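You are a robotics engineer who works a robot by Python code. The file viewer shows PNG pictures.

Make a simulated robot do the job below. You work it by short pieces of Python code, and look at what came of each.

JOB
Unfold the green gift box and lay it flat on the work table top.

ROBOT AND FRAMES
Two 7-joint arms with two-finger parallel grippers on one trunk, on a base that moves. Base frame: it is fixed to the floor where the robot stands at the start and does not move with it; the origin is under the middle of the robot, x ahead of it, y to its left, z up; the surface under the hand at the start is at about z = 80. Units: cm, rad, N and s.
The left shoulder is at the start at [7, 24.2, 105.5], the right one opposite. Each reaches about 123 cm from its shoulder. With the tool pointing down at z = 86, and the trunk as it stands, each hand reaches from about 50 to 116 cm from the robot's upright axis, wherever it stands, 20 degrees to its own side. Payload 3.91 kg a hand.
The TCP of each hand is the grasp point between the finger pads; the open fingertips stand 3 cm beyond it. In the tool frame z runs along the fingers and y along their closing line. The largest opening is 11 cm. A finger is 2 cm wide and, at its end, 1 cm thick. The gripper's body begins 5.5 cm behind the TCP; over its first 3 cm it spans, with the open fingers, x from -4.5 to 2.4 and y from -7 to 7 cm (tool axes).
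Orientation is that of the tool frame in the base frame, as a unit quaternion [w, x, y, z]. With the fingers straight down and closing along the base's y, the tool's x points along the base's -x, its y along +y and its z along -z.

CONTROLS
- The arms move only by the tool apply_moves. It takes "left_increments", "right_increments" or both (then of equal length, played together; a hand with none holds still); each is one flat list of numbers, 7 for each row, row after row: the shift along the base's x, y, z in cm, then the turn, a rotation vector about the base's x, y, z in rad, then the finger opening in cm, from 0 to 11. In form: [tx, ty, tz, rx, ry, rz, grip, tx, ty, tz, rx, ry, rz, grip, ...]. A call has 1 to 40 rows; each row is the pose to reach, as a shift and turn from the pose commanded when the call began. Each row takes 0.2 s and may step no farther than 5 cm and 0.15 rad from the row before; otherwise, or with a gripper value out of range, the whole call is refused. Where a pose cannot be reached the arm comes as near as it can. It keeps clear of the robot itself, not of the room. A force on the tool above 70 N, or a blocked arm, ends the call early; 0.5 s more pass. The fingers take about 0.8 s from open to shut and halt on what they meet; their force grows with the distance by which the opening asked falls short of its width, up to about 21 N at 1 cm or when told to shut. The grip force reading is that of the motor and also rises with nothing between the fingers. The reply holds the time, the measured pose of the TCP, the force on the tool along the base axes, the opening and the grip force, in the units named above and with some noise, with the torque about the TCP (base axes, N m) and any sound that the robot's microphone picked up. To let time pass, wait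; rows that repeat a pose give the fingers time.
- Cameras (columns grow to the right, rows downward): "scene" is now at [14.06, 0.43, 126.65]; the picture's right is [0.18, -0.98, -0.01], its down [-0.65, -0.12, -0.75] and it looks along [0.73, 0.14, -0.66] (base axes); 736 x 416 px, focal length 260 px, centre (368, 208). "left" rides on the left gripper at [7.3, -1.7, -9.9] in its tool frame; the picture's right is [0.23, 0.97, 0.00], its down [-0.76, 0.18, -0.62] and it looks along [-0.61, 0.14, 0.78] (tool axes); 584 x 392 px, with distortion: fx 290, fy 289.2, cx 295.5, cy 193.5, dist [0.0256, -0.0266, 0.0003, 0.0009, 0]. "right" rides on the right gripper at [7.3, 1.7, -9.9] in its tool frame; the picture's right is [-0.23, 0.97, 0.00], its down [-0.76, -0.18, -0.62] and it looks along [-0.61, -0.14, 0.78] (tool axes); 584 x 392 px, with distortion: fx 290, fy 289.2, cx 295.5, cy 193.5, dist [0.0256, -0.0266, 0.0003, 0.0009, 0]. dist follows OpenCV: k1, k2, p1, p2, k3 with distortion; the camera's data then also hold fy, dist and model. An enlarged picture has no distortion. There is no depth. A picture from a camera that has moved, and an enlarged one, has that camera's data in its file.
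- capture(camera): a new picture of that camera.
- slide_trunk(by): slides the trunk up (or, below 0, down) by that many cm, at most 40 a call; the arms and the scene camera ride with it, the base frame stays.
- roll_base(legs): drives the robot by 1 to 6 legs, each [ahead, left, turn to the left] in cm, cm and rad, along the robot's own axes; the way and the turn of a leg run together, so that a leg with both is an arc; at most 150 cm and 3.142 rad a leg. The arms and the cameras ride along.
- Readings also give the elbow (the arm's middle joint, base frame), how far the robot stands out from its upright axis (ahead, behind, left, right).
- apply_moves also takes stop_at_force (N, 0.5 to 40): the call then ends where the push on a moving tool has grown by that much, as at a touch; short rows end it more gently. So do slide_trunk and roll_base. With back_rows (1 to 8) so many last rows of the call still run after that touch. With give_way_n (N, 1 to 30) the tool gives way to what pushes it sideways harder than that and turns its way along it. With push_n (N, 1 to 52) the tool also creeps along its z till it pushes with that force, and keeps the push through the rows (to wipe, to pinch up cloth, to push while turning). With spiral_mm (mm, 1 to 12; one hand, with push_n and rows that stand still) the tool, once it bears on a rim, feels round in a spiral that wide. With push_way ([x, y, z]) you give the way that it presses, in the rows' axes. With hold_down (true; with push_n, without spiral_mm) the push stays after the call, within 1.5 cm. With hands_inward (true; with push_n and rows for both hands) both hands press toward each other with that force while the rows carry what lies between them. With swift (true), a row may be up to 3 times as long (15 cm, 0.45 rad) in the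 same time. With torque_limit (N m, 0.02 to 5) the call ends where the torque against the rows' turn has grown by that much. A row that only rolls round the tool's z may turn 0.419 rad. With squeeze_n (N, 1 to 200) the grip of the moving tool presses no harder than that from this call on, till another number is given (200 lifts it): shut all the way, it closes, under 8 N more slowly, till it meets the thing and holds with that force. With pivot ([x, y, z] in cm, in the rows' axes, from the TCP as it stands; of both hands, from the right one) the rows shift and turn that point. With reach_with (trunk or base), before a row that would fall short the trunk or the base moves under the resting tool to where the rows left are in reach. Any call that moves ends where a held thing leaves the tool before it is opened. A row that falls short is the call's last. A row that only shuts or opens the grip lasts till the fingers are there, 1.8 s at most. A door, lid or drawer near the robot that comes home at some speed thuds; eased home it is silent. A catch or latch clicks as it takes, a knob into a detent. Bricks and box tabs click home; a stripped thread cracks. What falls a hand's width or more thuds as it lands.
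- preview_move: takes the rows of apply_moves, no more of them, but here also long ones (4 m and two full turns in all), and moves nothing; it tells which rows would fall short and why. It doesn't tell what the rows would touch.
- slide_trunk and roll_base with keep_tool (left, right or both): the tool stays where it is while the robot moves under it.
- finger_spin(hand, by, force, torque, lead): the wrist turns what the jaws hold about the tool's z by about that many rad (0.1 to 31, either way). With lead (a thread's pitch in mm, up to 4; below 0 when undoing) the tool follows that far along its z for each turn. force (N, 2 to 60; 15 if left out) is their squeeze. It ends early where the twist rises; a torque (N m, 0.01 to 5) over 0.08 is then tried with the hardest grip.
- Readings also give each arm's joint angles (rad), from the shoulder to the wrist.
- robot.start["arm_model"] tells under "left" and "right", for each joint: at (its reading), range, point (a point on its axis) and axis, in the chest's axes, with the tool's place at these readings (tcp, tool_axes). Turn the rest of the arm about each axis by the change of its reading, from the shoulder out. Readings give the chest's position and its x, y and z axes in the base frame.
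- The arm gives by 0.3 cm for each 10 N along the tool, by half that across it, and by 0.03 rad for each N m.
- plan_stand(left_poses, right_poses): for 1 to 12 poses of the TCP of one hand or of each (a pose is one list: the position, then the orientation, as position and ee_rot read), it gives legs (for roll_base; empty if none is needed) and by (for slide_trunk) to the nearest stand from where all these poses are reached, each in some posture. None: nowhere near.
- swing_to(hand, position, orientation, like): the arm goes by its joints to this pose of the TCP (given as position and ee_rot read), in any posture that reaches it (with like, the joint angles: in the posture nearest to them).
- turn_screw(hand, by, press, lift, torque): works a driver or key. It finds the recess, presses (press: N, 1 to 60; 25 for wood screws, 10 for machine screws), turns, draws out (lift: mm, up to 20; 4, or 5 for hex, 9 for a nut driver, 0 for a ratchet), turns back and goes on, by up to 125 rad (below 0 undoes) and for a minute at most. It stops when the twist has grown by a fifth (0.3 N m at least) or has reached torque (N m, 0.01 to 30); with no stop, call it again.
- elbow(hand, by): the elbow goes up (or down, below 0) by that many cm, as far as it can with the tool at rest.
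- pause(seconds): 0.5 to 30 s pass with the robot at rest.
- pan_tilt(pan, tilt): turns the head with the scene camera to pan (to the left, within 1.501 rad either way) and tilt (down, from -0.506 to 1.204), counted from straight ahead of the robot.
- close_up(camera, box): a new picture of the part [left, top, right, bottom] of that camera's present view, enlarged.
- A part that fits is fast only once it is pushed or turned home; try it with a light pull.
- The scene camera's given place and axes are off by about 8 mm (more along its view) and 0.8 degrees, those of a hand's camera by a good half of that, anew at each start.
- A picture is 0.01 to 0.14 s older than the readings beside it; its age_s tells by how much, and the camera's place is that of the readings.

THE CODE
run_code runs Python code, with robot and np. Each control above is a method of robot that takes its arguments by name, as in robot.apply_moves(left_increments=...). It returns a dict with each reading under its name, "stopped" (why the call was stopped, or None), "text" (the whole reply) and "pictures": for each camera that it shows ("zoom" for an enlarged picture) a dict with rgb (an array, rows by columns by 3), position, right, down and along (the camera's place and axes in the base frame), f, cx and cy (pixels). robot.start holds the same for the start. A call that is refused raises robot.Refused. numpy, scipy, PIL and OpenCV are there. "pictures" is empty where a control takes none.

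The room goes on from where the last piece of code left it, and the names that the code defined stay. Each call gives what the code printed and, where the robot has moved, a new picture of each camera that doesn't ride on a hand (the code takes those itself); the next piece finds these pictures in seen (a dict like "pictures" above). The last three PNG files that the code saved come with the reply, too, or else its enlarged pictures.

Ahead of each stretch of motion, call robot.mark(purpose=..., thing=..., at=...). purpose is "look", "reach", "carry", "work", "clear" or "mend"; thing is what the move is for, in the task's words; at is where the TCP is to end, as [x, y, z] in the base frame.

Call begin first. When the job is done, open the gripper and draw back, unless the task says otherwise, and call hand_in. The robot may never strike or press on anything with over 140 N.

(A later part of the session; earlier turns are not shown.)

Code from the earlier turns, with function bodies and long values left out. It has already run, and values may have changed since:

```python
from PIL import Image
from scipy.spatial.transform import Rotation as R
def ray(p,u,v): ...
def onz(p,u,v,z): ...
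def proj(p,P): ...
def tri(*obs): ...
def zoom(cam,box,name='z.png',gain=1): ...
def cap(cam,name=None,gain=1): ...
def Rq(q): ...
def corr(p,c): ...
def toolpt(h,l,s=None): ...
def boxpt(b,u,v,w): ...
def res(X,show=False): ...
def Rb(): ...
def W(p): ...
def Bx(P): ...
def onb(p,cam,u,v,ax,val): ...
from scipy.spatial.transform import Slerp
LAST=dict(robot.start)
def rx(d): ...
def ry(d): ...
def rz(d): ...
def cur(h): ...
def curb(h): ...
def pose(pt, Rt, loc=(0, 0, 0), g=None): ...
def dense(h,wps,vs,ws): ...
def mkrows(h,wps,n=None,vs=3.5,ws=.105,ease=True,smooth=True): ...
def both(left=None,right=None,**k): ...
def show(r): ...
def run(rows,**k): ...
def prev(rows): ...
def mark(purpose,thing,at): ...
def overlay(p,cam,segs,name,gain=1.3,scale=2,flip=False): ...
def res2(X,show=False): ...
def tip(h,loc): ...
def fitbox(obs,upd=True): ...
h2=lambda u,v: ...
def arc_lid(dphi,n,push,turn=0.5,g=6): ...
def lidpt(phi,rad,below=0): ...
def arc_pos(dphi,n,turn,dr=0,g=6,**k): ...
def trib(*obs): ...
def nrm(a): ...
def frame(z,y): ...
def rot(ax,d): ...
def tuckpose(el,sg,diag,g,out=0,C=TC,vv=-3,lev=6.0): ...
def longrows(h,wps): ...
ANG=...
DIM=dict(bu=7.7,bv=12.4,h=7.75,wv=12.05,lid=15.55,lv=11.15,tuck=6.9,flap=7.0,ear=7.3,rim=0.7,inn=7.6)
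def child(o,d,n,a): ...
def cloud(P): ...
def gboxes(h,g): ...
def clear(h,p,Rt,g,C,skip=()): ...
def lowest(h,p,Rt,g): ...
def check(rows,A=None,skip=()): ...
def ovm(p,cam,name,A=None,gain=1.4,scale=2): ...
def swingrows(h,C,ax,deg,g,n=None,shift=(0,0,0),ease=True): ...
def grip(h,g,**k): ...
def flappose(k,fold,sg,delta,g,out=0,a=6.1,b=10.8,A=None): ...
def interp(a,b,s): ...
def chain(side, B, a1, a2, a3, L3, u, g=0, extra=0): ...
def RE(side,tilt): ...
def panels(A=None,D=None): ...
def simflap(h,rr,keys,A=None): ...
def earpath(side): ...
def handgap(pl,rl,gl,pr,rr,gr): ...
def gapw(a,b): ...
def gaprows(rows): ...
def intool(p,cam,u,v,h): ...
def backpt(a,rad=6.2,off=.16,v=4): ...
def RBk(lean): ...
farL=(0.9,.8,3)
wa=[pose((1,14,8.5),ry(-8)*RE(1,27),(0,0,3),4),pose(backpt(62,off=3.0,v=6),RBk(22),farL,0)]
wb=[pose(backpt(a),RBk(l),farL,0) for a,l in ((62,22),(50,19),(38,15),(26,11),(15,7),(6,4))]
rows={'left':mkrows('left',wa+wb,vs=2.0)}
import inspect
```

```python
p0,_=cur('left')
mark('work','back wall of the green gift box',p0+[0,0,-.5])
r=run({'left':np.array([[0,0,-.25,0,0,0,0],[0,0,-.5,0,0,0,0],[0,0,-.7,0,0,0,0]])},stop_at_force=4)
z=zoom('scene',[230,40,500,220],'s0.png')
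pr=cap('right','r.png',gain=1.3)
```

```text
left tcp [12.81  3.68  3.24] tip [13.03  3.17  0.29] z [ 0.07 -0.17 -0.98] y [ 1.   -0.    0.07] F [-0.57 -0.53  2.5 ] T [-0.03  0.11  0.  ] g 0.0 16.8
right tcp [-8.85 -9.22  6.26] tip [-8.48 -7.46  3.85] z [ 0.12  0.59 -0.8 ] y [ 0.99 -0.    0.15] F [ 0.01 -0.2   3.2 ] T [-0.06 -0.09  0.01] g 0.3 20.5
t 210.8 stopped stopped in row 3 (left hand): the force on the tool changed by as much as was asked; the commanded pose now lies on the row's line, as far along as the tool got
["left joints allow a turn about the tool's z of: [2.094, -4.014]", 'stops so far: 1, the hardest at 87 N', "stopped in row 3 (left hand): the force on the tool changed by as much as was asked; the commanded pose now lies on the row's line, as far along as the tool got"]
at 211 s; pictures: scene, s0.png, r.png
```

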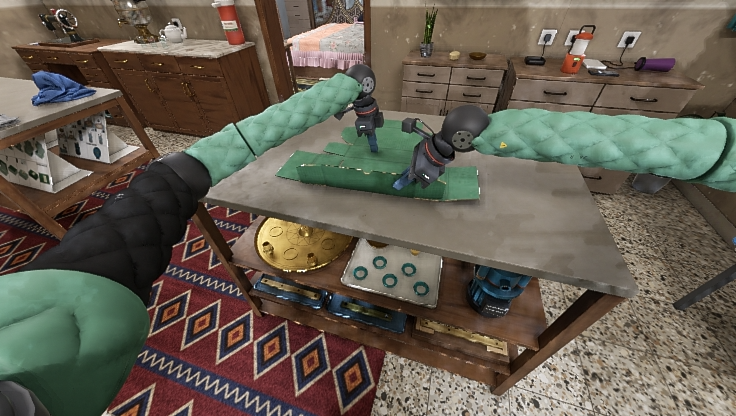

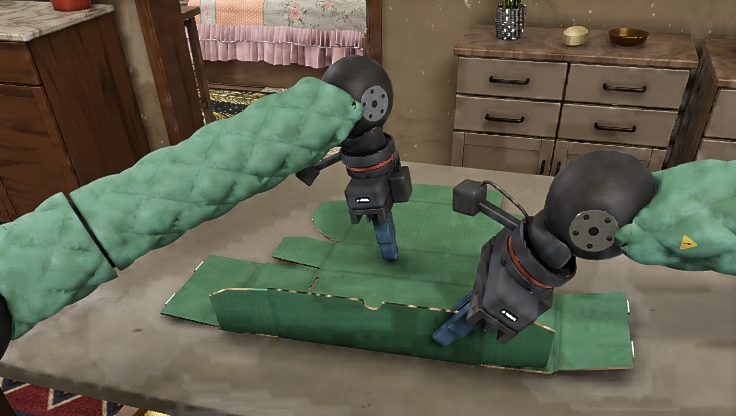

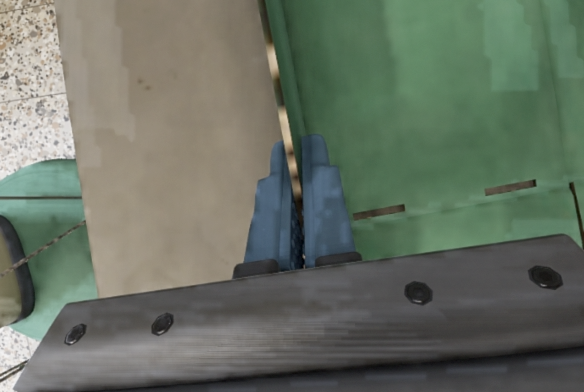

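```python
ANG.update(back=0,lid=0,tuck=0)
ps=cap('scene','scene.png')
ovm(ps,'scene','ov_s.png',ANG)
im=Image.open('ov_s.png').crop((460,160,1060,460)).resize((1200,600),Image.BICUBIC);im.save('ov_s.png')
pr=cap('right','r.png');ovm(pr,'right','ov_r.png',ANG)
pR0,RR0=curb('right')
C0=np.array([-7.7,0,.15]);CB=np.array([7.7,0,.15]);PH0=81.5
def fpose(phi,beta):
    # right tool pose (box frame) for front wall elevation phi and base slope beta about the back crease
    C=CB+15.4*np.array([-np.cos(np.radians(beta)),0,np.sin(np.radians(beta))])
    Q=ry(-(PH0-phi))
    return C+Q.apply(pR0-C0),Q*RR0
for phi,beta in [(81.5,0),(60,6),(40,13),(25,20),(10,25),(12,15),(15,15),(18,14),(20,13)]:
    p,Rt=fpose(phi,beta);print(phi,beta,p,Rt.apply([0,0,1]),Rt.apply([0,1,0]),lowest('right',p,Rt,.3),lowest('right',p,Rt,9))
print(gboxes('right',9))
wf=[(W(fpose(a,b)[0]),Rb()*fpose(a,b)[1],0) for a,b in [(70,2),(55,7),(40,13),(25,20),(10,25)]]
rows={'right':mkrows('right',wf,vs=2.0,ws=.09)}
print(len(rows['right']))
r=prev(rows)
print(LAST['right_joints'] if 'right_joints' in LAST else LAST.keys())
```

```text
81.5 0 [-8.85 -9.22  6.26] [ 0.12  0.59 -0.8 ] [ 0.99 -0.    0.15] (3.1, 'finger') (2.45, 'finger')
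60 6 [-10.92  -9.22   7.02] [ 0.41  0.59 -0.7 ] [ 0.87 -0.    0.5 ] (3.81, 'finger') (1.63, 'finger')
40 13 [-12.21  -9.22   7.43] [ 0.62  0.59 -0.52] [ 0.64 -0.    0.77] (3.22, 'body') (1.24, 'finger')
25 20 [-12.5   -9.22   7.83] [ 0.74  0.59 -0.34] [ 0.42 -0.    0.91] (2.23, 'body') (1.53, 'finger')
10 25 [-12.41  -9.22   7.51] [ 0.8   0.59 -0.14] [ 0.17 -0.    0.98] (0.91, 'body') (0.91, 'body')
12 15 [-13.3   -9.22   5.2 ] [ 0.79  0.59 -0.17] [ 0.21 -0.    0.98] (-1.29, 'body') (-1.29, 'body')
15 15 [-13.23  -9.22   5.52] [ 0.78  0.59 -0.21] [ 0.26 -0.    0.97] (-0.8, 'body') (-0.8, 'body')
18 14 [-13.22  -9.22   5.57] [ 0.77  0.59 -0.25] [ 0.31 -0.    0.95] (-0.55, 'body') (-0.65, 'finger2')
20 13 [-13.22  -9.22   5.52] [ 0.76  0.59 -0.28] [ 0.34 -0.    0.94] (-0.46, 'body') (-0.73, 'finger')
[('finger', (-1, 1), [4.5, 5.55], (0.3, 3)), ('finger2', (-1.1, 1.1), [4.5, 6.2], (-5.5, 0.5)), ('finger', (-1, 1), [-5.55, -4.5], (0.3, 3)), ('finger2', (-1.1, 1.1), [-6.2, -4.5], (-5.5, 0.5)), ('body', (-4.5, 2.4), (-7, 7), (-12, -5.5)), ('wrist', (-5, 5), (-5, 5), (-23, -12)), ('cam', (5.3, 10), (-0.5000000000000002, 3.9000000000000004), (-13.5, -8.8))]
17
right hand would fall short: row 14, 15, 16, 17 (row 14: joint 5 at its end (1 is at the shoulder); short by 0.1 cm and 0.087 rad; another posture of the arm reaches the last pose; with reach_with the robot looks for a place from which the rows are in reach)
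dict_keys(['stopped', 'text', 't', 'left_position', 'left_ee_rot', 'left_force', 'left_torque', 'left_gripper_width', 'left_finger_force', 'left_joint angles', 'left_elbow', 'right_position', 'right_ee_rot', 'right_force', 'right_torque', 'right_gripper_width', 'right_finger_force', 'right_joint angles', 'right_elbow', 'trunk travel left (down, up)', 'robot x, y, heading', 'stands out', 'chest position', 'chest axes', 'head pan, tilt', 'pictures', 'arm_model', "left joints allow a turn about the tool's z of", "right joints allow a turn about the tool's z of", 'left_mean force', 'left_still pressing with', 'right_mean force', 'stopped in row 12 (right hand)', 'stops so far', 'stopped in row 8 (left hand)', 'stopped in row 10 (right hand)', 'right_still pressing with', 'stopped in row 6 (right hand)', 'stopped in row 3 (left hand)'])
at 211 s; pictures: scene, ov_s.png, r.png, ov_r.png
```

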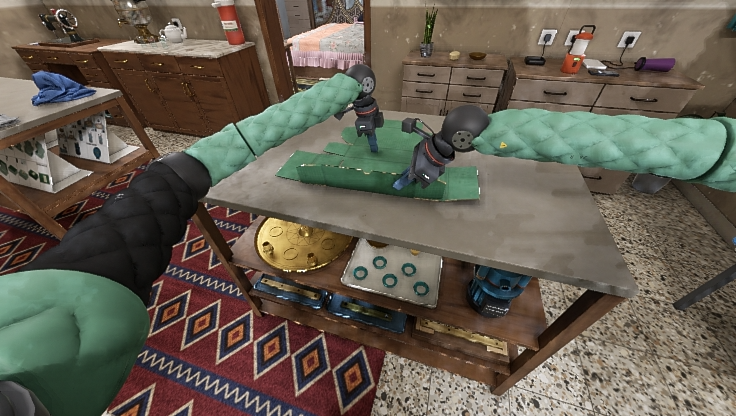

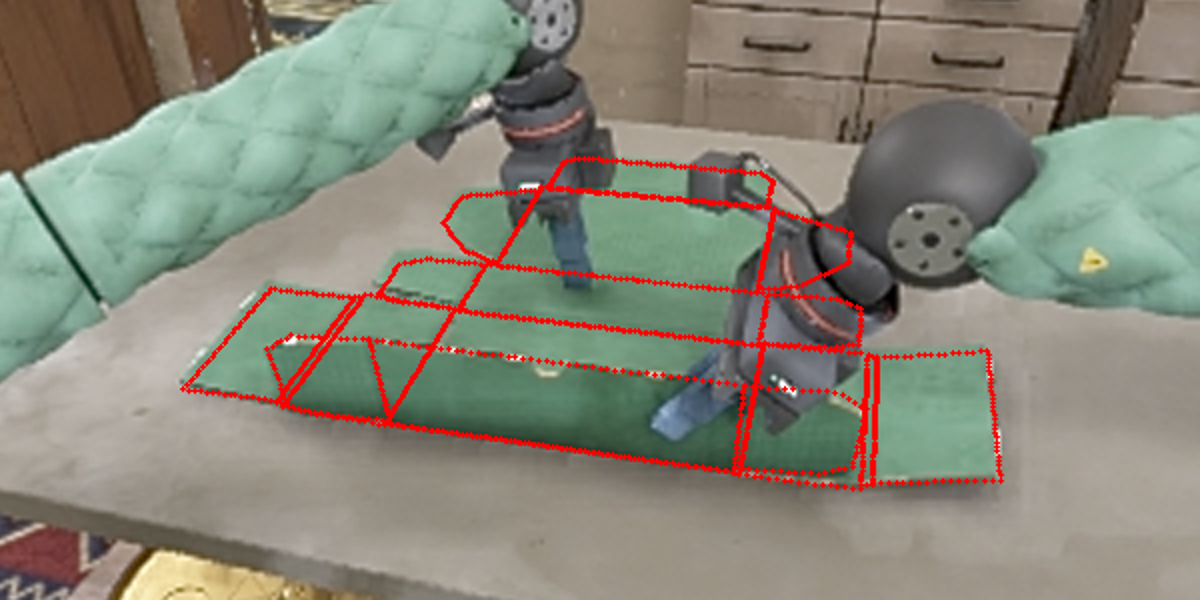

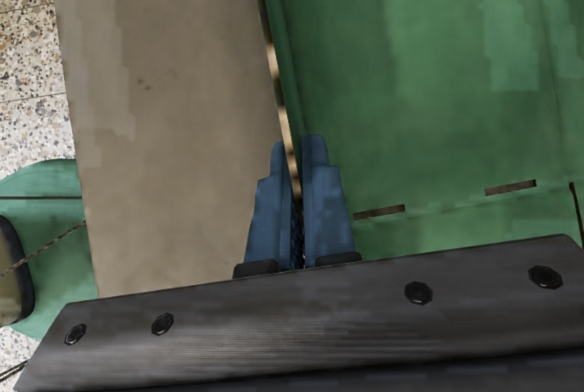

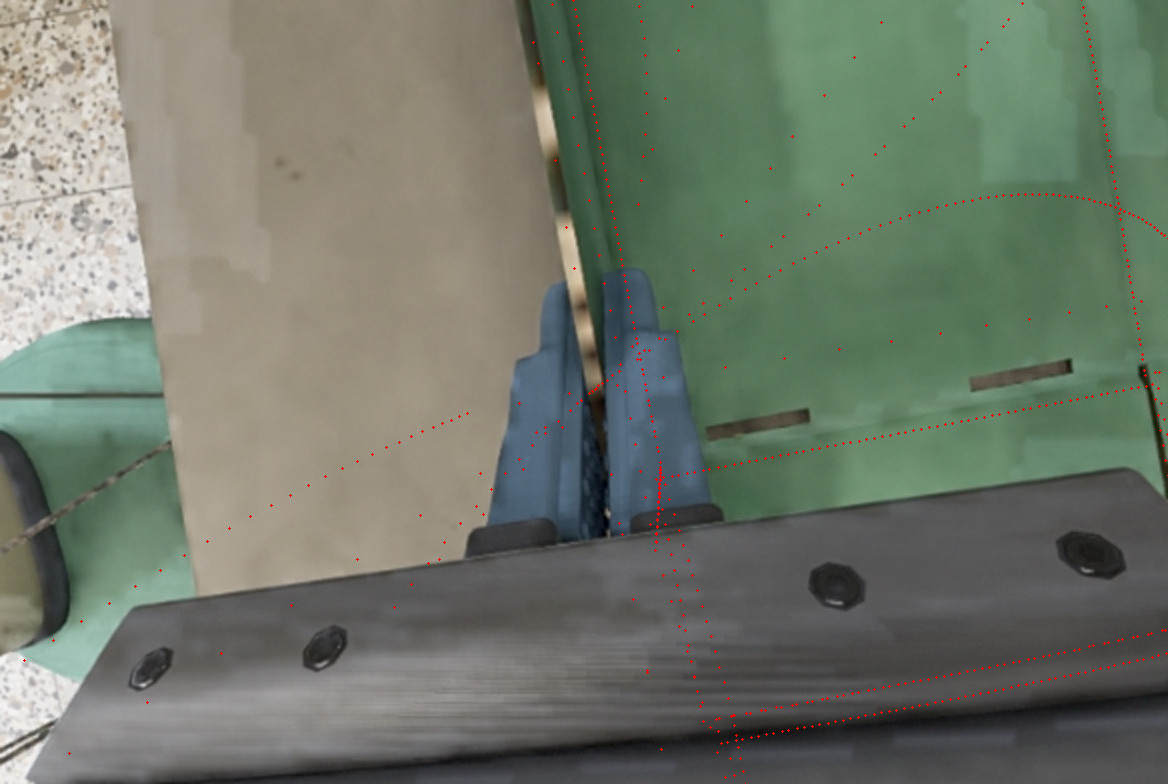

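```python
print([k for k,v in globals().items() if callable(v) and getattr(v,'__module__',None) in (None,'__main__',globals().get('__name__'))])
am=robot.start['arm_model']
print(am['right'])
for k in ['right_joint angles','right_elbow','left_joint angles','left_elbow','chest position','chest axes','robot x, y, heading','trunk travel left (down, up)']: print(k,LAST[k])
print(np.round(rows['right'],3))
```

```text
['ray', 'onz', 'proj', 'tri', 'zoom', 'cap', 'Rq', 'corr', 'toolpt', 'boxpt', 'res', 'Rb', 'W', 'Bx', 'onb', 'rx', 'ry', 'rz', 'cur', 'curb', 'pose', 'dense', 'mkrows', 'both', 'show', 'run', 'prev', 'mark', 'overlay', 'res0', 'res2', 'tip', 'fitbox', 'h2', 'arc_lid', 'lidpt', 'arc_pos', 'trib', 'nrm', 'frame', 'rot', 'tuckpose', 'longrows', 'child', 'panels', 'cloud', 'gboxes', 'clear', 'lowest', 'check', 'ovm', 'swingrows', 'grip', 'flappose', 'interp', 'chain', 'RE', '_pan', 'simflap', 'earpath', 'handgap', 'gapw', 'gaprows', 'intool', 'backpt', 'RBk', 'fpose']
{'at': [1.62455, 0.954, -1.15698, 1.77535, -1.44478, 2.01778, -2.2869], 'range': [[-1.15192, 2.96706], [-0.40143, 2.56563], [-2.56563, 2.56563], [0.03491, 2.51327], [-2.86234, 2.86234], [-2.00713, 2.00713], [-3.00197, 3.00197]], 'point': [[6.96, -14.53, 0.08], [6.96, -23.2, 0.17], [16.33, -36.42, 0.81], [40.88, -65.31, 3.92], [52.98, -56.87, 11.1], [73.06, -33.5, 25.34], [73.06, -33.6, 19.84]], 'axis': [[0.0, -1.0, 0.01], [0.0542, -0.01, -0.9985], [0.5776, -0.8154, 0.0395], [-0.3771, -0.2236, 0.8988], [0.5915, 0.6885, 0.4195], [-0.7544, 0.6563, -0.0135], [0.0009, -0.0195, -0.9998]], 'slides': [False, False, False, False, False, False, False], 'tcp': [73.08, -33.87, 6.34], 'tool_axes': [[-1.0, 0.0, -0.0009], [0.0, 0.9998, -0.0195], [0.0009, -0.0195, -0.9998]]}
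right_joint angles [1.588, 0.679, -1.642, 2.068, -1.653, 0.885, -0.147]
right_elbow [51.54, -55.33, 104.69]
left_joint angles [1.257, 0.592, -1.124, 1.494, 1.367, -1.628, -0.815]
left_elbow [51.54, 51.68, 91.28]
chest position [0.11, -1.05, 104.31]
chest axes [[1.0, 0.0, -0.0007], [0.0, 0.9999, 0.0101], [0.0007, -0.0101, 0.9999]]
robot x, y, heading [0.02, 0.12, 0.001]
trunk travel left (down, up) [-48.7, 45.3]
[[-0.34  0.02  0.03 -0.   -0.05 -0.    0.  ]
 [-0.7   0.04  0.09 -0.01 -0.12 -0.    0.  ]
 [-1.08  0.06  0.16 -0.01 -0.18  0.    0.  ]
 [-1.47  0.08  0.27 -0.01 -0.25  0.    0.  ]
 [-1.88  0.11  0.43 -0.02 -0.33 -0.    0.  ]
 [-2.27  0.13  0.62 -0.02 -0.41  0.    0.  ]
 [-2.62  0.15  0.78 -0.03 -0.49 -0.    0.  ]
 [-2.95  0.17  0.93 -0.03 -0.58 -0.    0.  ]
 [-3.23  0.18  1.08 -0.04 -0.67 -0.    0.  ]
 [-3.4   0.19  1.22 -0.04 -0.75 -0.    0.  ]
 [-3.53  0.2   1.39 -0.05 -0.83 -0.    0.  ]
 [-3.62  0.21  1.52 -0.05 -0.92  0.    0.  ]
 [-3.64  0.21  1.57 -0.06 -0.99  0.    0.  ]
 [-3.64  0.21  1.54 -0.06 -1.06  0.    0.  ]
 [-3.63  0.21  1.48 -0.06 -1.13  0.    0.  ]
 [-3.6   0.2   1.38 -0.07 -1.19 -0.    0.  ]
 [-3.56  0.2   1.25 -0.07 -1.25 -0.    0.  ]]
at 211 s; pictures: none, as the robot has not moved
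```

```python
from scipy.optimize import least_squares
def fk(h,q,cp=None,ca=None):
    m=am[h];cp=np.array(LAST['chest position'] if cp is None else cp);ca=np.array(LAST['chest axes'] if ca is None else ca).T
    Rm=np.eye(3);t=np.zeros(3);pts=[]
    for i in range(7):
        P=np.array(m['point'][i]);pts.append(Rm@P+t)
        Ri=R.from_rotvec(nrm(m['axis'][i])*(q[i]-m['at'][i])).as_matrix()
        t=Rm@(P-Ri@P)+t;Rm=Rm@Ri
    p=Rm@np.array(m['tcp'])+t;A=Rm@np.array(m['tool_axes']).T
    return cp+ca@p,R.from_matrix(ca@A),[cp+ca@x for x in pts]
q0=np.array(LAST['right_joint angles'])
p,Rt,pts=fk('right',q0);print(p,cur('right')[0],(Rt*cur('right')[1].inv()).magnitude(),np.round(pts,1))
def ik(h,P,Rr,qi,ez=None,cp=None,w=.02):
    def f(q):
        p,Rt,pts=fk(h,q,cp)
        return np.r_[p-P,30*(Rt*Rr.inv()).as_rotvec(),w*(q-qi),[] if ez is None else [.3*(pts[3][2]-ez)]]
    s=least_squares(f,qi);return s.x,fk(h,s.x,cp)[2][3],np.linalg.norm(s.fun[:6])
for ez in [None,85,95,105,115,125,135]:
    q=q0.copy();print('ez',ez)
    for a,b in [(81.5,0),(70,2),(55,7),(40,13),(32,17),(25,20),(18,23),(10,25)]:
        p,Rt=fpose(a,b);q,e,er=ik('right',W(p),Rb()*Rt,q,ez)
        if a in (81.5,40,25,10): print('  ',a,b,np.round(q,2),np.round(e,0),round(er,2))
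```

```text
[67.07  3.79 86.33] [67.04  2.91 86.36] 0.012753627133957147 [[  7.1 -15.6 104.2]
 [  7.1 -24.2 104.2]
 [ 19.7 -34.4 104.5]
 [ 51.5 -55.3 104.7]
 [ 58.  -40.3 103.7]
 [ 64.1  -7.  101.7]
 [ 65.   -3.9  97.2]]
ez None
   81.5 0 [ 1.58  0.7  -1.64  2.08 -1.64  0.87 -0.16] [ 51. -56. 105.] 0.0
   40 13 [ 1.46  0.72 -1.62  2.33 -2.64  1.01  0.1 ] [ 50. -57.  99.] 0.0
   25 20 [ 1.4   0.72 -1.63  2.37 -2.97  1.06  0.1 ] [ 49. -57.  97.] 0.0
   10 25 [ 1.33  0.72 -1.66  2.37 -3.32  1.09  0.08] [ 49. -57.  93.] 0.0
ez 85
   81.5 0 [ 1.1   0.62 -1.07  2.08 -1.82  1.29 -0.24] [ 49. -53.  85.] 0.0
   40 13 [ 1.09  0.68 -1.23  2.33 -2.6   1.16 -0.19] [ 47. -56.  85.] 0.0
   25 20 [ 1.09  0.7  -1.31  2.37 -2.92  1.11 -0.17] [ 46. -56.  85.] 0.0
   10 25 [ 1.1   0.71 -1.42  2.37 -3.27  1.06 -0.13] [ 46. -57.  85.] 0.0
ez 95
   81.5 0 [ 1.34  0.69 -1.36  2.08 -1.73  1.07 -0.19] [ 50. -56.  95.] 0.0
   40 13 [ 1.35  0.72 -1.5   2.33 -2.63  1.05  0.01] [ 49. -57.  95.] 0.0
   25 20 [ 1.36  0.72 -1.59  2.37 -2.97  1.07  0.06] [ 49. -57.  95.] 0.0
   10 25 [ 1.37  0.72 -1.7   2.37 -3.32  1.09  0.12] [ 49. -57.  95.] 0.0
ez 105
   81.5 0 [ 1.6   0.7  -1.65  2.08 -1.64  0.86 -0.16] [ 51. -56. 105.] 0.0
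   40 13 [ 1.61  0.71 -1.77  2.33 -2.67  0.95  0.23] [ 50. -57. 105.] 0.0
   25 20 [ 1.61  0.69 -1.85  2.37 -3.02  1.04  0.3 ] [ 51. -56. 105.] 0.0
   10 25 [ 1.62  0.66 -1.97  2.37 -3.36  1.14  0.35] [ 52. -55. 105.] 0.0
ez 115
   81.5 0 [ 1.84  0.65 -1.94  2.08 -1.53  0.65 -0.16] [ 51. -54. 115.] 0.0
   40 13 [ 1.85  0.65 -2.03  2.33 -2.75  0.86  0.48] [ 51. -54. 115.] 0.0
   25 20 [ 1.85  0.61 -2.1   2.37 -3.08  1.02  0.56] [ 52. -53. 115.] 0.0
   10 25 [ 1.85  0.56 -2.21  2.37 -3.38  1.19  0.59] [ 53. -50. 115.] 0.0
ez 125
   81.5 0 [ 2.07  0.55 -2.21  2.08 -1.37  0.43 -0.21] [ 50. -50. 125.] 0.0
   40 13 [ 2.07  0.53 -2.26  2.33 -2.88  0.79  0.78] [ 51. -49. 125.] 0.0
   25 20 [ 2.06  0.48 -2.32  2.37 -3.16  1.01  0.84] [ 52. -47. 125.] 0.0
   10 25 [ 2.05  0.39 -2.42  2.37 -3.39  1.25  0.86] [ 54. -43. 125.] 0.0
ez 135
   81.5 0 [ 2.27  0.37 -2.48  2.08 -0.82  0.18 -0.63] [ 48. -42. 135.] 0.0
   40 13 [ 2.26  0.34 -2.48  2.33 -3.07  0.74  1.17] [ 49. -40. 135.] 0.0
   25 20 [ 2.25  0.27 -2.54  2.37 -3.25  1.03  1.19] [ 50. -36. 135.] 0.0
   10 25 [ 2.24  0.13 -2.64  2.37 -3.38  1.34  1.21] [ 51. -29. 135.] 0.0
at 211 s; pictures: none, as the robot has not moved
```

```python
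rng=np.array(am['right']['range'])
cp0=np.array(LAST['chest position'])
def trace(shift,ez_off=None,seq=[(70,2),(55,7),(40,13),(32,17),(25,20),(18,23),(10,25)]):
    q=q0.copy();p,Rt=fpose(81.5,0)
    for s in np.linspace(0,1,6)[1:]:
        q,e,er=ik('right',W(p),Rb()*Rt,q,None,cp0+s*np.array(shift))
    if ez_off is not None:
        e0=e[2]
        for s in (.33,.66,1): q,e,er=ik('right',W(p),Rb()*Rt,q,e0+s*ez_off,cp0+np.array(shift))
    qs=q.copy();Q=[]
    for a,b in seq:
        p,Rt=fpose(a,b);q,e,er=ik('right',W(p),Rb()*Rt,q,None,cp0+np.array(shift));Q.append(q)
    return qs,q,e,np.min(np.minimum(np.array(Q)-rng[:,0],rng[:,1]-np.array(Q)),0)
for sh in [(0,0,0),(0,0,15),(0,0,25),(0,0,35),(0,0,-15),(-10,0,0),(-20,0,0),(-30,0,0),(0,-20,0),(0,-35,0),(0,20,0),(-15,0,20),(-20,-20,0)]:
    for eo in (None,-20):
        qs,q,e,mg=trace(sh,eo);print(sh,eo,'start',np.round(qs,2),'end',np.round(q,2),np.round(e),'min margin',round(mg.min(),2))
```

```text
(0, 0, 0) None start [ 1.58  0.7  -1.64  2.08 -1.64  0.87 -0.16] end [ 1.33  0.72 -1.66  2.37 -3.32  1.09  0.08] [ 49. -57.  93.] min margin -0.45
(0, 0, 0) -20 start [ 1.09  0.61 -1.06  2.08 -1.83  1.3  -0.24] end [ 0.9   0.67 -1.21  2.37 -3.23  1.04 -0.32] [ 43. -55.  77.] min margin -0.37
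(0, 0, 15) None start [ 1.41  0.68 -1.74  2.02 -1.86  0.74 -0.16] end [ 1.02  0.71 -1.64  2.23 -3.62  0.98  0.11] [ 44. -57.  96.] min margin -0.76
(0, 0, 15) -20 start [ 0.89  0.62 -1.12  2.02 -2.    1.17 -0.35] end [ 0.57  0.65 -1.15  2.23 -3.5   0.82 -0.34] [ 33. -54.  82.] min margin -0.64
(0, 0, 25) None start [ 1.3   0.65 -1.79  1.93 -1.97  0.66 -0.18] end [ 0.81  0.69 -1.57  2.09 -3.82  0.86  0.14] [ 39. -56.  99.] min margin -0.95
(0, 0, 25) -20 start [ 0.75  0.59 -1.12  1.93 -2.09  1.09 -0.45] end [ 0.32  0.57 -1.01  2.09 -3.63  0.62 -0.4 ] [ 24. -51.  85.] min margin -0.77
(0, 0, 35) None start [ 1.19  0.6  -1.83  1.81 -2.04  0.56 -0.21] end [ 0.58  0.64 -1.43  1.92 -4.02  0.72  0.2 ] [ 33. -54. 101.] min margin -1.16
(0, 0, 35) -20 start [ 0.61  0.54 -1.08  1.81 -2.16  1.02 -0.58] end [ 0.08  0.42 -0.79  1.92 -3.66  0.36 -0.58] [ 14. -44.  89.] min margin -0.8
(0, 0, -15) None start [ 1.74  0.69 -1.52  2.05 -1.42  1.01 -0.18] end [ 1.61  0.72 -1.59  2.41 -2.97  1.12  0.06] [ 50. -57.  91.] min margin -0.1
(0, 0, -15) -20 start [ 1.26  0.55 -0.94  2.05 -1.67  1.46 -0.17] end [ 1.17  0.65 -1.14  2.41 -2.91  1.2  -0.34] [ 49. -54.  73.] min margin -0.05
(-10, 0, 0) None start [ 1.56  0.63 -1.61  1.84 -1.51  0.89 -0.38] end [ 1.26  0.7  -1.52  2.17 -3.24  0.89 -0.01] [ 39. -56.  91.] min margin -0.38
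(-10, 0, 0) -20 start [ 1.09  0.52 -1.    1.84 -1.8   1.33 -0.42] end [ 0.85  0.61 -1.06  2.17 -3.11  0.88 -0.48] [ 33. -53.  75.] min margin -0.24
(-20, 0, 0) None start [ 1.53  0.54 -1.56  1.57 -1.4   0.94 -0.59] end [ 1.2   0.64 -1.4   1.95 -3.15  0.72 -0.15] [ 30. -54.  88.] min margin -0.29
(-20, 0, 0) -20 start [ 1.08  0.4  -0.89  1.57 -1.83  1.4  -0.62] end [ 0.82  0.5  -0.92  1.95 -2.96  0.76 -0.71] [ 24. -48.  72.] min margin -0.1
(-30, 0, 0) None start [ 1.51  0.42 -1.51  1.26 -1.31  1.02 -0.81] end [ 1.16  0.55 -1.28  1.71 -3.04  0.57 -0.33] [ 21. -50.  86.] min margin -0.17
(-30, 0, 0) -20 start [ 1.07  0.19 -0.67  1.26 -1.99  1.53 -0.85] end [ 0.78  0.33 -0.72  1.71 -2.78  0.68 -1.08] [ 16. -39.  69.] min margin 0.09
(0, -20, 0) None start [ 1.59  0.32 -1.64  1.88 -1.76  0.89  0.07] end [ 1.56  0.25 -1.86  2.13 -3.23  1.31  0.32] [ 60. -54. 103.] min margin -0.36
(0, -20, 0) -20 start [ 1.17  0.26 -1.18  1.88 -1.99  1.31 -0.08] end [ 1.19  0.29 -1.53  2.13 -3.3   1.26 -0.08] [ 56. -56.  85.] min margin -0.43
(0, -35, 0) None start [ 1.58  0.04 -1.63  1.63 -1.78  0.9   0.11] end [ 1.67 -0.07 -1.92  1.88 -3.1   1.32  0.46] [ 61. -52. 109.] min margin -0.23
(0, -35, 0) -20 start [ 1.17 -0.02 -1.2   1.63 -2.09  1.32 -0.07] end [ 1.29  0.01 -1.61  1.88 -3.27  1.3   0.02] [ 59. -56.  89.] min margin -0.4
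(0, 20, 0) None start [ 1.56  1.07 -1.61  2.12 -1.42  0.91 -0.57] end [ 1.07  1.19 -1.39  2.44 -3.3   0.67 -0.  ] [ 28. -53.  94.] min margin -0.44
(0, 20, 0) -20 start [ 0.88  0.91 -0.77  2.12 -1.63  1.34 -0.54] end [ 0.4   0.98 -0.61  2.44 -2.9   0.68 -0.64] [ 22. -48.  76.] min margin -0.04
(-15, 0, 20) None start [ 1.35  0.55 -1.69  1.62 -1.58  0.73 -0.56] end [ 0.81  0.61 -1.31  1.88 -3.56  0.62 -0.07] [ 26. -52.  93.] min margin -0.69
(-15, 0, 20) -20 start [ 0.87  0.45 -0.99  1.62 -1.94  1.19 -0.67] end [ 0.48  0.46 -0.87  1.88 -3.26  0.53 -0.69] [ 17. -46.  81.] min margin -0.4
(-20, -20, 0) None start [ 1.54  0.22 -1.58  1.37 -1.48  0.92 -0.44] end [ 1.38  0.29 -1.61  1.75 -3.21  0.89  0.07] [ 39. -56.  94.] min margin -0.35
(-20, -20, 0) -20 start [ 1.12  0.08 -0.92  1.37 -2.01  1.39 -0.53] end [ 0.96  0.21 -1.12  1.75 -3.18  0.87 -0.51] [ 32. -52.  75.] min margin -0.32
at 211 s; pictures: none, as the robot has not moved
```

```python
def fpose2(phi,h,uc=None):
    # right tool pose for front wall elevation phi, front crease at height h
    if uc is None: uc=-7.7+min(h*h/75.,h*.28)
    C=np.array([uc,0,.15+h]);Q=ry(-(PH0-phi))
    return C+Q.apply(pR0-C0),Q*RR0
seq=[(70,.5),(56,2.0),(43,5),(32,8.5),(24,12.3),(18,16)]
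wf=[(W(fpose2(a,b)[0]),Rb()*fpose2(a,b)[1],0) for a,b in seq]
rr=mkrows('right',wf,vs=2.0,ws=.09)
pL,RL=curb('left')
wl=[pose((12,8,12),interp(RL,RE(1,45),.15) if 0 else Slerp([0,1],R.concatenate([RL,RE(1,45)]))(.15),g=2),
    pose((9.5,25,20),Slerp([0,1],R.concatenate([RL,RE(1,45)]))(.55),g=6),pose((6,45,23),RE(1,45),g=9)]
ll=mkrows('left',wl,vs=4.0)
print(len(rr),len(ll))
D=4
rr=np.vstack([np.zeros((D,7)),rr]);ll=np.vstack([ll,np.repeat(ll[-1:],len(rr)-len(ll),0)])
rows={'left':ll,'right':rr}
r=prev(rows);gaprows(rows)
print('step',np.linalg.norm(np.diff(np.vstack([np.zeros(3),ll[:,:3]]),axis=0),axis=1).max())
# forearm clearance of the left arm to the front wall / left side wall corners, lowest point of right hand
ql=np.array(LAST['left_joint angles']);qr=q0.copy()
def segd(P,a,b):
    t=np.clip((P-a)@(b-a)/((b-a)@(b-a)),0,1);return np.linalg.norm(P-a-t*(b-a))
for i,(a,b) in enumerate(zip(ll,rr)):
    ql,e,er=ik('left',cur('left')[0]+a[:3],R.from_rotvec(a[3:6])*cur('left')[1],ql);pts=fk('left',ql)[2]
    pr_=Bx(cur('right')[0]+b[:3]);Rr_=Rb().inv()*R.from_rotvec(b[3:6])*cur('right')[1]
    qr,e2,er2=ik('right',W(pr_),Rb()*Rr_,qr)
    Q=Rr_*RR0.inv();ear=pr_+Q.apply(np.array([-8.8,19.5,7.8])-pR0);cor=pr_+Q.apply(np.array([-7.7,28.5,.5])-pR0)
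    print(i,np.round(e),round(segd(W(ear),pts[3],pts[5]),1),round(segd(W(cor),pts[3],pts[5]),1),lowest('right',pr_,Rr_,.3),np.round(qr[4],2),np.round(ql[4:],2))
for a,b in [(18,21),(20,16),(30,5.5),(28,5.5)]:
    p,Rt=fpose2(a,b);print(a,b,p,np.round(ik('right',W(p),Rb()*Rt,qr)[0],2))
```

```text
16 16
every row is in reach
hand gap [14.21, 15.03, 15.72, 16.63, 19.06, 22.27, 26.02, 30.03, 33.99, 37.2, 39.86, 42.39, 44.77, 46.96, 48.98, 50.75, 50.38, 50.09, 49.87, 49.69]
step 3.8676445678264684
0 [52. 52. 92.] 11.1 16.8 (3.1, 'finger') -1.64 [ 1.39 -1.65 -0.81]
1 [52. 52. 93.] 13.0 18.2 (3.1, 'finger') -1.64 [ 1.42 -1.67 -0.82]
2 [52. 53. 94.] 15.0 19.7 (3.1, 'finger') -1.64 [ 1.46 -1.69 -0.83]
3 [51. 54. 95.] 16.9 21.0 (3.1, 'finger') -1.64 [ 1.5  -1.7  -0.84]
4 [50. 56. 95.] 18.9 22.2 (3.07, 'finger') -1.72 [ 1.54 -1.7  -0.87]
5 [49. 57. 95.] 21.1 23.6 (3.09, 'finger') -1.81 [ 1.59 -1.71 -0.9 ]
6 [48. 59. 96.] 23.5 25.1 (3.14, 'finger') -1.9 [ 1.64 -1.72 -0.94]
7 [46. 61. 96.] 25.9 26.6 (3.25, 'finger') -2.01 [ 1.69 -1.74 -0.98]
8 [45. 62. 96.] 28.2 28.0 (3.47, 'finger') -2.12 [ 1.74 -1.75 -1.02]
9 [44. 63. 96.] 30.2 29.1 (3.81, 'finger') -2.23 [ 1.79 -1.76 -1.06]
10 [43. 64. 96.] 32.1 30.2 (4.31, 'finger') -2.33 [ 1.83 -1.78 -1.1 ]
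11 [42. 65. 96.] 33.8 31.1 (4.9, 'body') -2.43 [ 1.87 -1.8  -1.14]
12 [41. 66. 97.] 35.2 31.9 (5.26, 'body') -2.53 [ 1.9  -1.83 -1.18]
13 [41. 66. 97.] 36.5 32.6 (5.71, 'body') -2.61 [ 1.94 -1.85 -1.22]
14 [40. 67. 97.] 37.6 33.2 (6.33, 'body') -2.69 [ 1.96 -1.88 -1.25]
15 [40. 67. 97.] 38.4 33.7 (7.25, 'body') -2.76 [ 1.98 -1.9  -1.28]
16 [40. 67. 97.] 38.0 32.9 (8.53, 'body') -2.81 [ 1.98 -1.9  -1.28]
17 [40. 67. 97.] 37.8 32.2 (9.71, 'body') -2.85 [ 1.98 -1.9  -1.28]
18 [40. 67. 97.] 37.6 31.8 (10.78, 'body') -2.87 [ 1.98 -1.9  -1.28]
19 [40. 67. 97.] 37.5 31.4 (11.73, 'body') -2.89 [ 1.98 -1.9  -1.28]
18 21 [-7.8  -9.22 22.85] [ 1.64  0.73 -1.57  2.31 -2.77  1.01  0.03]
20 16 [-10.2   -9.22  18.05] [ 1.58  0.73 -1.6   2.36 -2.84  1.05  0.07]
30 5.5 [-12.79  -9.22   8.55] [ 1.46  0.72 -1.65  2.37 -2.85  1.05  0.13]
28 5.5 [-12.89  -9.22   8.36] [ 1.45  0.72 -1.66  2.38 -2.9   1.06  0.13]
at 211 s; pictures: scene
```

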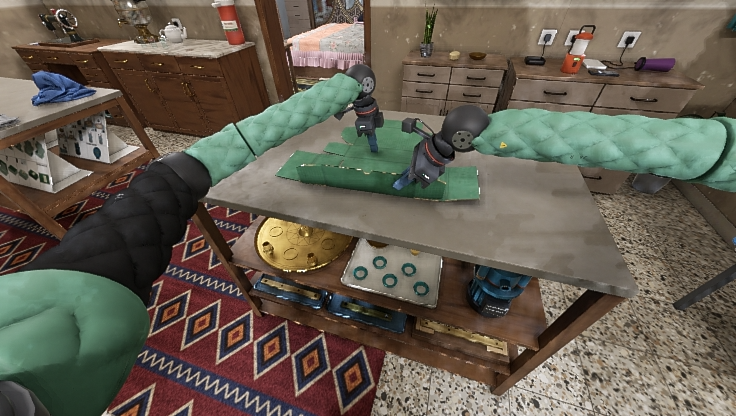

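```python
seq=[(70,.5),(56,2.0),(43,5),(33,8.5),(25.5,12.3),(20,16)]
wf=[(W(fpose2(a,b)[0]),Rb()*fpose2(a,b)[1],0) for a,b in seq]
rr=mkrows('right',wf,vs=2.0,ws=.09)
ll=mkrows('left',wl,vs=4.0)
rr=np.vstack([np.zeros((3,7)),rr]);ll=np.vstack([ll,np.repeat(ll[-1:],len(rr)-len(ll),0)])
rows={'left':ll,'right':rr}
r=prev(rows)
if 'every row' in r['text']:
    mark('work','front wall of the green gift box',wf[-1][0])
    r=run(rows)
    print(r['right_joint angles'])
    pl=cap('left','l.png',gain=1.3);pr=cap('right','r.png',gain=1.3)
    z=zoom('scene',[230,40,500,220],'s0.png')
```

```text
every row is in reach
left tcp [ 6.   45.13 23.26] tip [ 6.01 43.   21.14] z [ 0.   -0.71 -0.7 ] y [1. 0. 0.] F [ 0.14 -0.69  0.8 ] T [ 0.02 -0.02 -0.02] g 8.95 0.0
right tcp [-10.24  -9.21  18.1 ] tip [-7.95 -7.45 17.28] z [ 0.76  0.59 -0.27] y [ 0.34 -0.    0.94] F [-0.03  0.5  -0.6 ] T [-0.1   0.12 -0.01] g 0.3 21.4
t 215.5 stopped None
["left joints allow a turn about the tool's z of: [1.745, -4.363]", "right joints allow a turn about the tool's z of: [4.189, -3.142]", 'stops so far: 1, the hardest at 87 N']
[1.597, 0.705, -1.621, 2.349, -2.848, 1.061, 0.087]
at 216 s; pictures: scene, l.png, r.png, s0.png
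```

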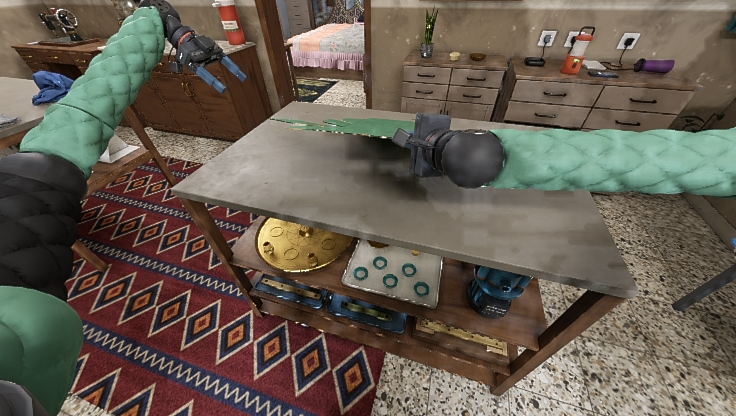

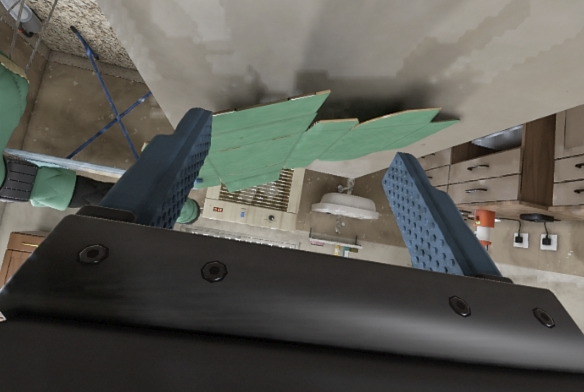

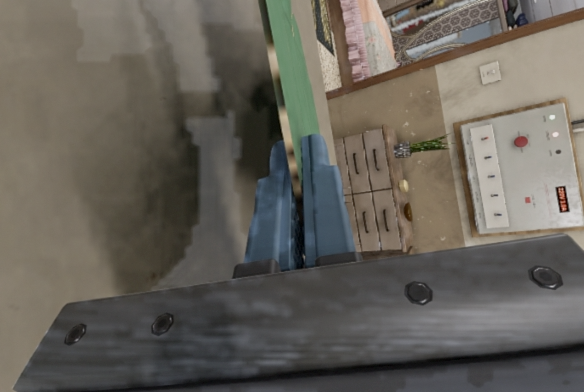

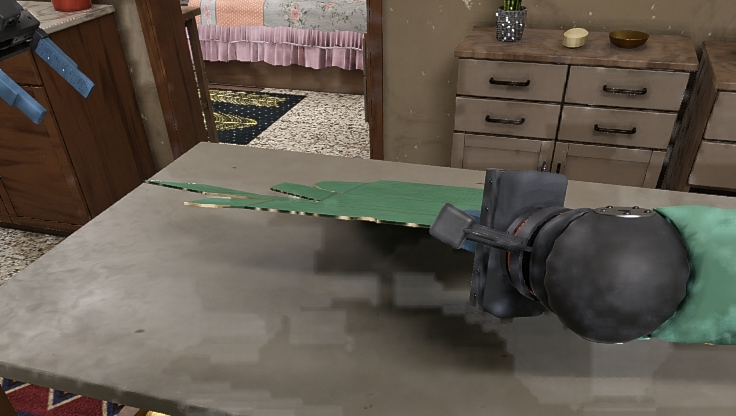

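```python
zl=zoom('left',[170,60,480,220],'zl.png',gain=1.3)
print(zl['rgb'].shape)
zs=zoom('scene',[260,95,420,165],'zs.png')
```

```text
(391, 584, 3)
at 216 s; pictures: zl.png, zs.png
```

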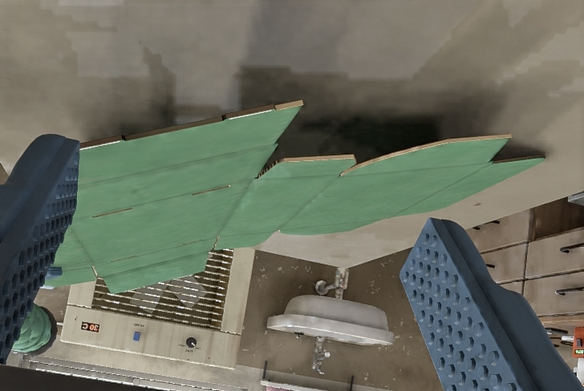

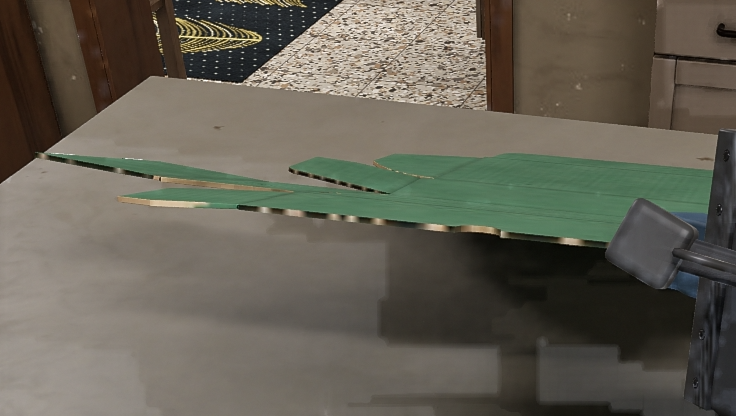

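```python
def sl(a,b): return round(float(np.degrees(np.arctan2(a[2]-b[2],b[0]-a[0]))),1)
def seg(p,cam,a,b,v):
    A=onb(p,cam,*a,1,v);B=onb(p,cam,*b,1,v);print(A,B,'len',round(np.linalg.norm(A-B),1),'slope',sl(A,B));return A,B
seg(zl,'left',(82,148),(303,104),28.3)
seg(zl,'left',(285,162),(353,158),19.4)
seg(zl,'left',(447,143),(510,138),18.1)
seg(zl,'left',(495,162),(544,157),10.45)
seg(zl,'left',(92,217),(231,186),11.7)
seg(zl,'left',(110,292),(204,269),-28.0)
print(trib((zl,'left',303,104),(zs,'scene',122,157)))
print(trib((zl,'left',353,158),(zs,'scene',316,157)))
print(trib((zl,'left',510,138),(zs,'scene',388,154)))
```

```text
[-1.2  28.3  15.44] [ 9.99 28.3  10.27] len 12.3 slope 24.8
[11.22 19.4  10.28] [16.21 19.4   8.84] len 5.2 slope 16.0
[24.05 18.1   5.35] [29.36 18.1   3.7 ] len 5.6 slope 17.3
[33.09 10.45  2.21] [38.15 10.45  0.56] len 5.3 slope 18.1
[-2.34 11.7  15.33] [ 8.41 11.7  10.35] len 11.8 slope 24.8
[ -3.11 -28.    17.59] [ 10.34 -28.    11.44] len 14.8 slope 24.6
(array([ 9.3 , 30.74, 11.21]), array([0.35, 0.35]))
(array([16.13, 19.63,  8.93]), array([0.01, 0.01]))
(array([28.9 , 18.74,  3.95]), array([0.11, 0.11]))
at 216 s; pictures: none, as the robot has not moved
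```

```python
p,Rt=fpose2(17,22.8,-1.4)
wf=[(W(p),Rb()*Rt,0)]
rows={'right':mkrows('right',wf,vs=2.0,ws=.09)}
r=prev(rows)
if 'every row' in r['text']:
    mark('work','front wall of the green gift box',wf[-1][0])
    r=run(rows)
    zl=zoom('left',[170,70,480,250],'zl.png',gain=1.3)
```

```text
every row is in reach
left tcp [ 5.85 44.99 23.12] tip [ 5.85 42.87 21.  ] z [ 0.   -0.71 -0.7 ] y [1. 0. 0.] F [-0.68 -0.44  0.4 ] T [0.02 0.   0.02] g 8.95 0.1
right tcp [-7.35 -9.23 24.65] tip [-5.01 -7.49 23.93] z [ 0.78  0.58 -0.24] y [ 0.3  -0.01  0.95] F [-0.15  0.79 -0.2 ] T [-0.1   0.14 -0.01] g 0.3 21.0
t 217.2 stopped None
["right joints allow a turn about the tool's z of: [4.189, -3.316]", 'stops so far: 1, the hardest at 87 N']
at 217 s; pictures: scene, zl.png
```

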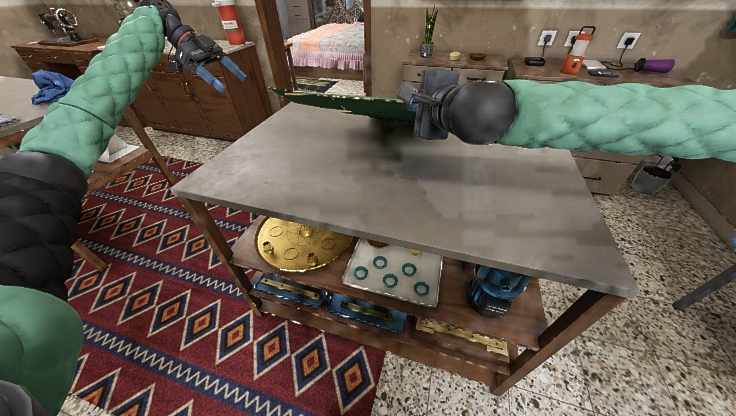

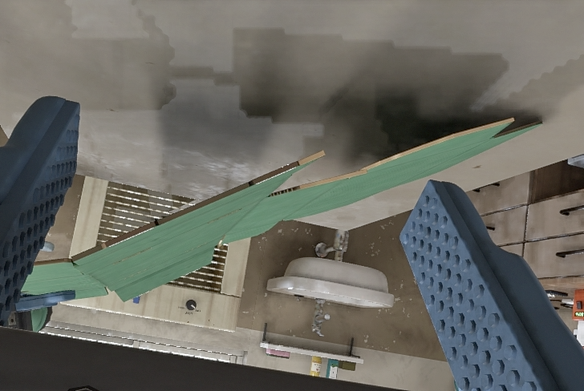

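```python
seg(zl,'left',(72,261),(325,155),28.3)
seg(zl,'left',(300,189),(361,173),19.4)
seg(zl,'left',(452,138),(514,121),18.1)
seg(zl,'left',(497,136),(542,123),10.45)
seg(zl,'left',(35,265),(70,262),19.4)
print(LAST['right_joint angles'])
# lowering with gradual opening, then slide out
seq=[(21,16,-4.3,0),(25,11,-6.1,1.0),(28,7.5,-7.0,3.5),(30,4.4,-7.5,9)]
wf=[(W(fpose2(a,b,c)[0]),Rb()*fpose2(a,b,c)[1],g) for a,b,c,g in seq]
pe,Re=fpose2(30,4.4,-7.5);print(pe,lowest('right',pe,Re,9))
wo=[(W(pe-5*Re.apply([0,0,1])-[1,0,0]),Rb()*Re,9)]
rows={'right':np.vstack([mkrows('right',wf+wo,vs=2.2,ws=.09)])}
print(np.round(rows['right'],2))
r=prev(rows)
print([lowest('right',Bx(cur('right')[0]+b[:3]),Rb().inv()*R.from_rotvec(b[3:6])*cur('right')[1],b[6]) for b in rows['right']])
```

```text
[-0.06 28.3  23.17] [12.09 28.3  14.98] len 14.7 slope 34.0
[13.15 19.4  14.71] [17.47 19.4  12.62] len 4.8 slope 25.8
[24.88 18.1   7.88] [29.97 18.1   5.33] len 5.7 slope 26.6
[33.51 10.45  3.31] [38.05 10.45  0.99] len 5.1 slope 27.1
[-3.59 19.4  23.28] [-1.46 19.4  22.69] len 2.2 slope 15.4
[1.688, 0.705, -1.58, 2.293, -2.747, 1.023, 0.033]
[-13.    -9.22   7.45] (1.14, 'finger')
[[ -0.54   0.03  -1.13   0.     0.01   0.     0.  ]
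 [ -1.12   0.07  -2.42   0.     0.02   0.     0.  ]
 [ -1.75   0.11  -3.85   0.     0.04   0.     0.  ]
 [ -2.4    0.15  -5.41   0.     0.05   0.01   0.  ]
 [ -3.06   0.19  -7.08   0.     0.07   0.01   0.13]
 [ -3.74   0.23  -8.85   0.     0.1    0.01   0.52]
 [ -4.36   0.26 -10.68   0.01   0.13   0.01   0.91]
 [ -4.88   0.29 -12.62   0.01   0.16   0.01   2.16]
 [ -5.26   0.31 -14.44   0.01   0.19   0.01   3.74]
 [ -5.43   0.33 -16.2    0.01   0.2    0.01   6.31]
 [ -5.61   0.34 -17.19   0.01   0.22   0.01   8.77]
 [ -6.22   0.09 -17.14   0.01   0.22   0.01   9.  ]
 [ -7.4   -0.58 -16.83   0.01   0.22   0.01   9.  ]
 [ -8.84  -1.44 -16.17   0.01   0.22   0.01   9.  ]
 [-10.31  -2.33 -15.18   0.01   0.22   0.01   9.  ]]
every row is in reach
[(17.39, 'body'), (16.16, 'body'), (14.79, 'body'), (13.29, 'body'), (11.7, 'body'), (10.05, 'body'), (8.34, 'body'), (6.54, 'body'), (4.87, 'body'), (3.19, 'body'), (1.25, 'finger'), (1.2, 'finger'), (1.51, 'finger'), (2.16, 'finger'), (3.16, 'finger')]
at 217 s; pictures: scene
```

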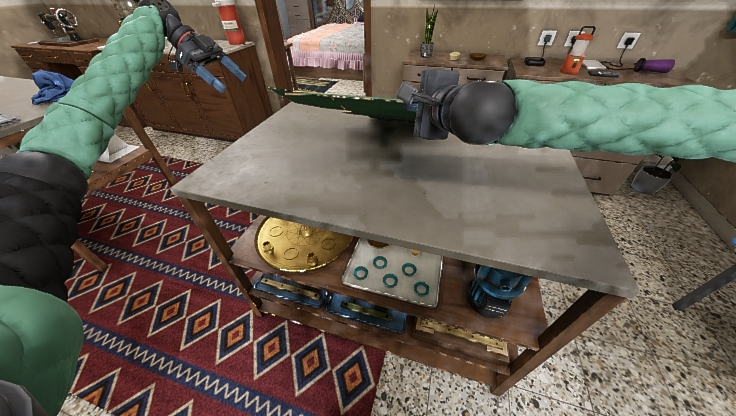

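```python
def rowsfrom(h,wps):
    p0,r0=cur(h);return np.array([np.r_[w[0]-p0,(w[1]*r0.inv()).as_rotvec(),w[2]] for w in wps])
def fw(a,b,c,g): 
    p,Rt=fpose2(a,b,c);return (W(p),Rb()*Rt,g)
ra=mkrows('right',[fw(21,16,-4.3,0),fw(24,12,-5.8,0)],vs=2.4,ws=.09)
rb_=rowsfrom('right',[fw(24.8,11.0,-6.1,1.0),fw(25.5,10.2,-6.3,1.6),fw(26.3,9.3,-6.5,2.4),fw(27.2,8.3,-6.8,3.6),fw(28.1,7.1,-7.0,5.2),fw(29,5.9,-7.2,7),fw(29.7,4.9,-7.4,8.6),fw(30,4.4,-7.5,9)])
zt=Re.apply([0,0,1])
rc=rowsfrom('right',[(W(pe-s*zt-[.2*s,0,-0.0]+[0,0,-.15*min(s,2)]),Rb()*Re,9) for s in (.4,1.2,2.3,3.6,4.8,5.5)])
rows={'right':np.vstack([ra,rb_,rc])}
print(len(rows['right']),[lowest('right',Bx(cur('right')[0]+b[:3]),Rb().inv()*R.from_rotvec(b[3:6])*cur('right')[1],b[6])[0] for b in rows['right']])
r=prev(rows)
if 'every row' in r['text']:
    mark('carry','unfolded green gift box, down onto the work table top',cur('right')[0]+rows['right'][-1,:3])
    r=run(rows)
    pl=cap('left','l.png',gain=1.3);pr=cap('right','r.png',gain=1.3)
    z=zoom('scene',[230,80,500,230],'s0.png')
```

```text
21 [17.38, 16.01, 14.45, 12.83, 11.28, 9.9, 8.79, 7.93, 7.26, 6.5, 5.67, 4.63, 3.42, 1.78, 1.14, 1.24, 1.44, 1.77, 2.29, 2.78, 3.06]
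every row is in reach
left tcp [ 5.81 44.99 23.15] tip [ 5.82 42.86 21.03] z [ 0.   -0.71 -0.7 ] y [1. 0. 0.] F [0.07 0.5  0.3 ] T [0.03 0.01 0.  ] g 8.95 0.0
right tcp [-17.98 -12.38   9.27] tip [-15.87 -10.62   8.07] z [ 0.7   0.59 -0.4 ] y [ 0.5  -0.    0.87] F [0.18 0.41 0.9 ] T [ 0.01 -0.01  0.02] g 9.01 0.0
t 222.4 stopped None
["right joints allow a turn about the tool's z of: [4.189, -3.142]", 'stops so far: 1, the hardest at 87 N']
at 222 s; pictures: scene, l.png, r.png, s0.png
```

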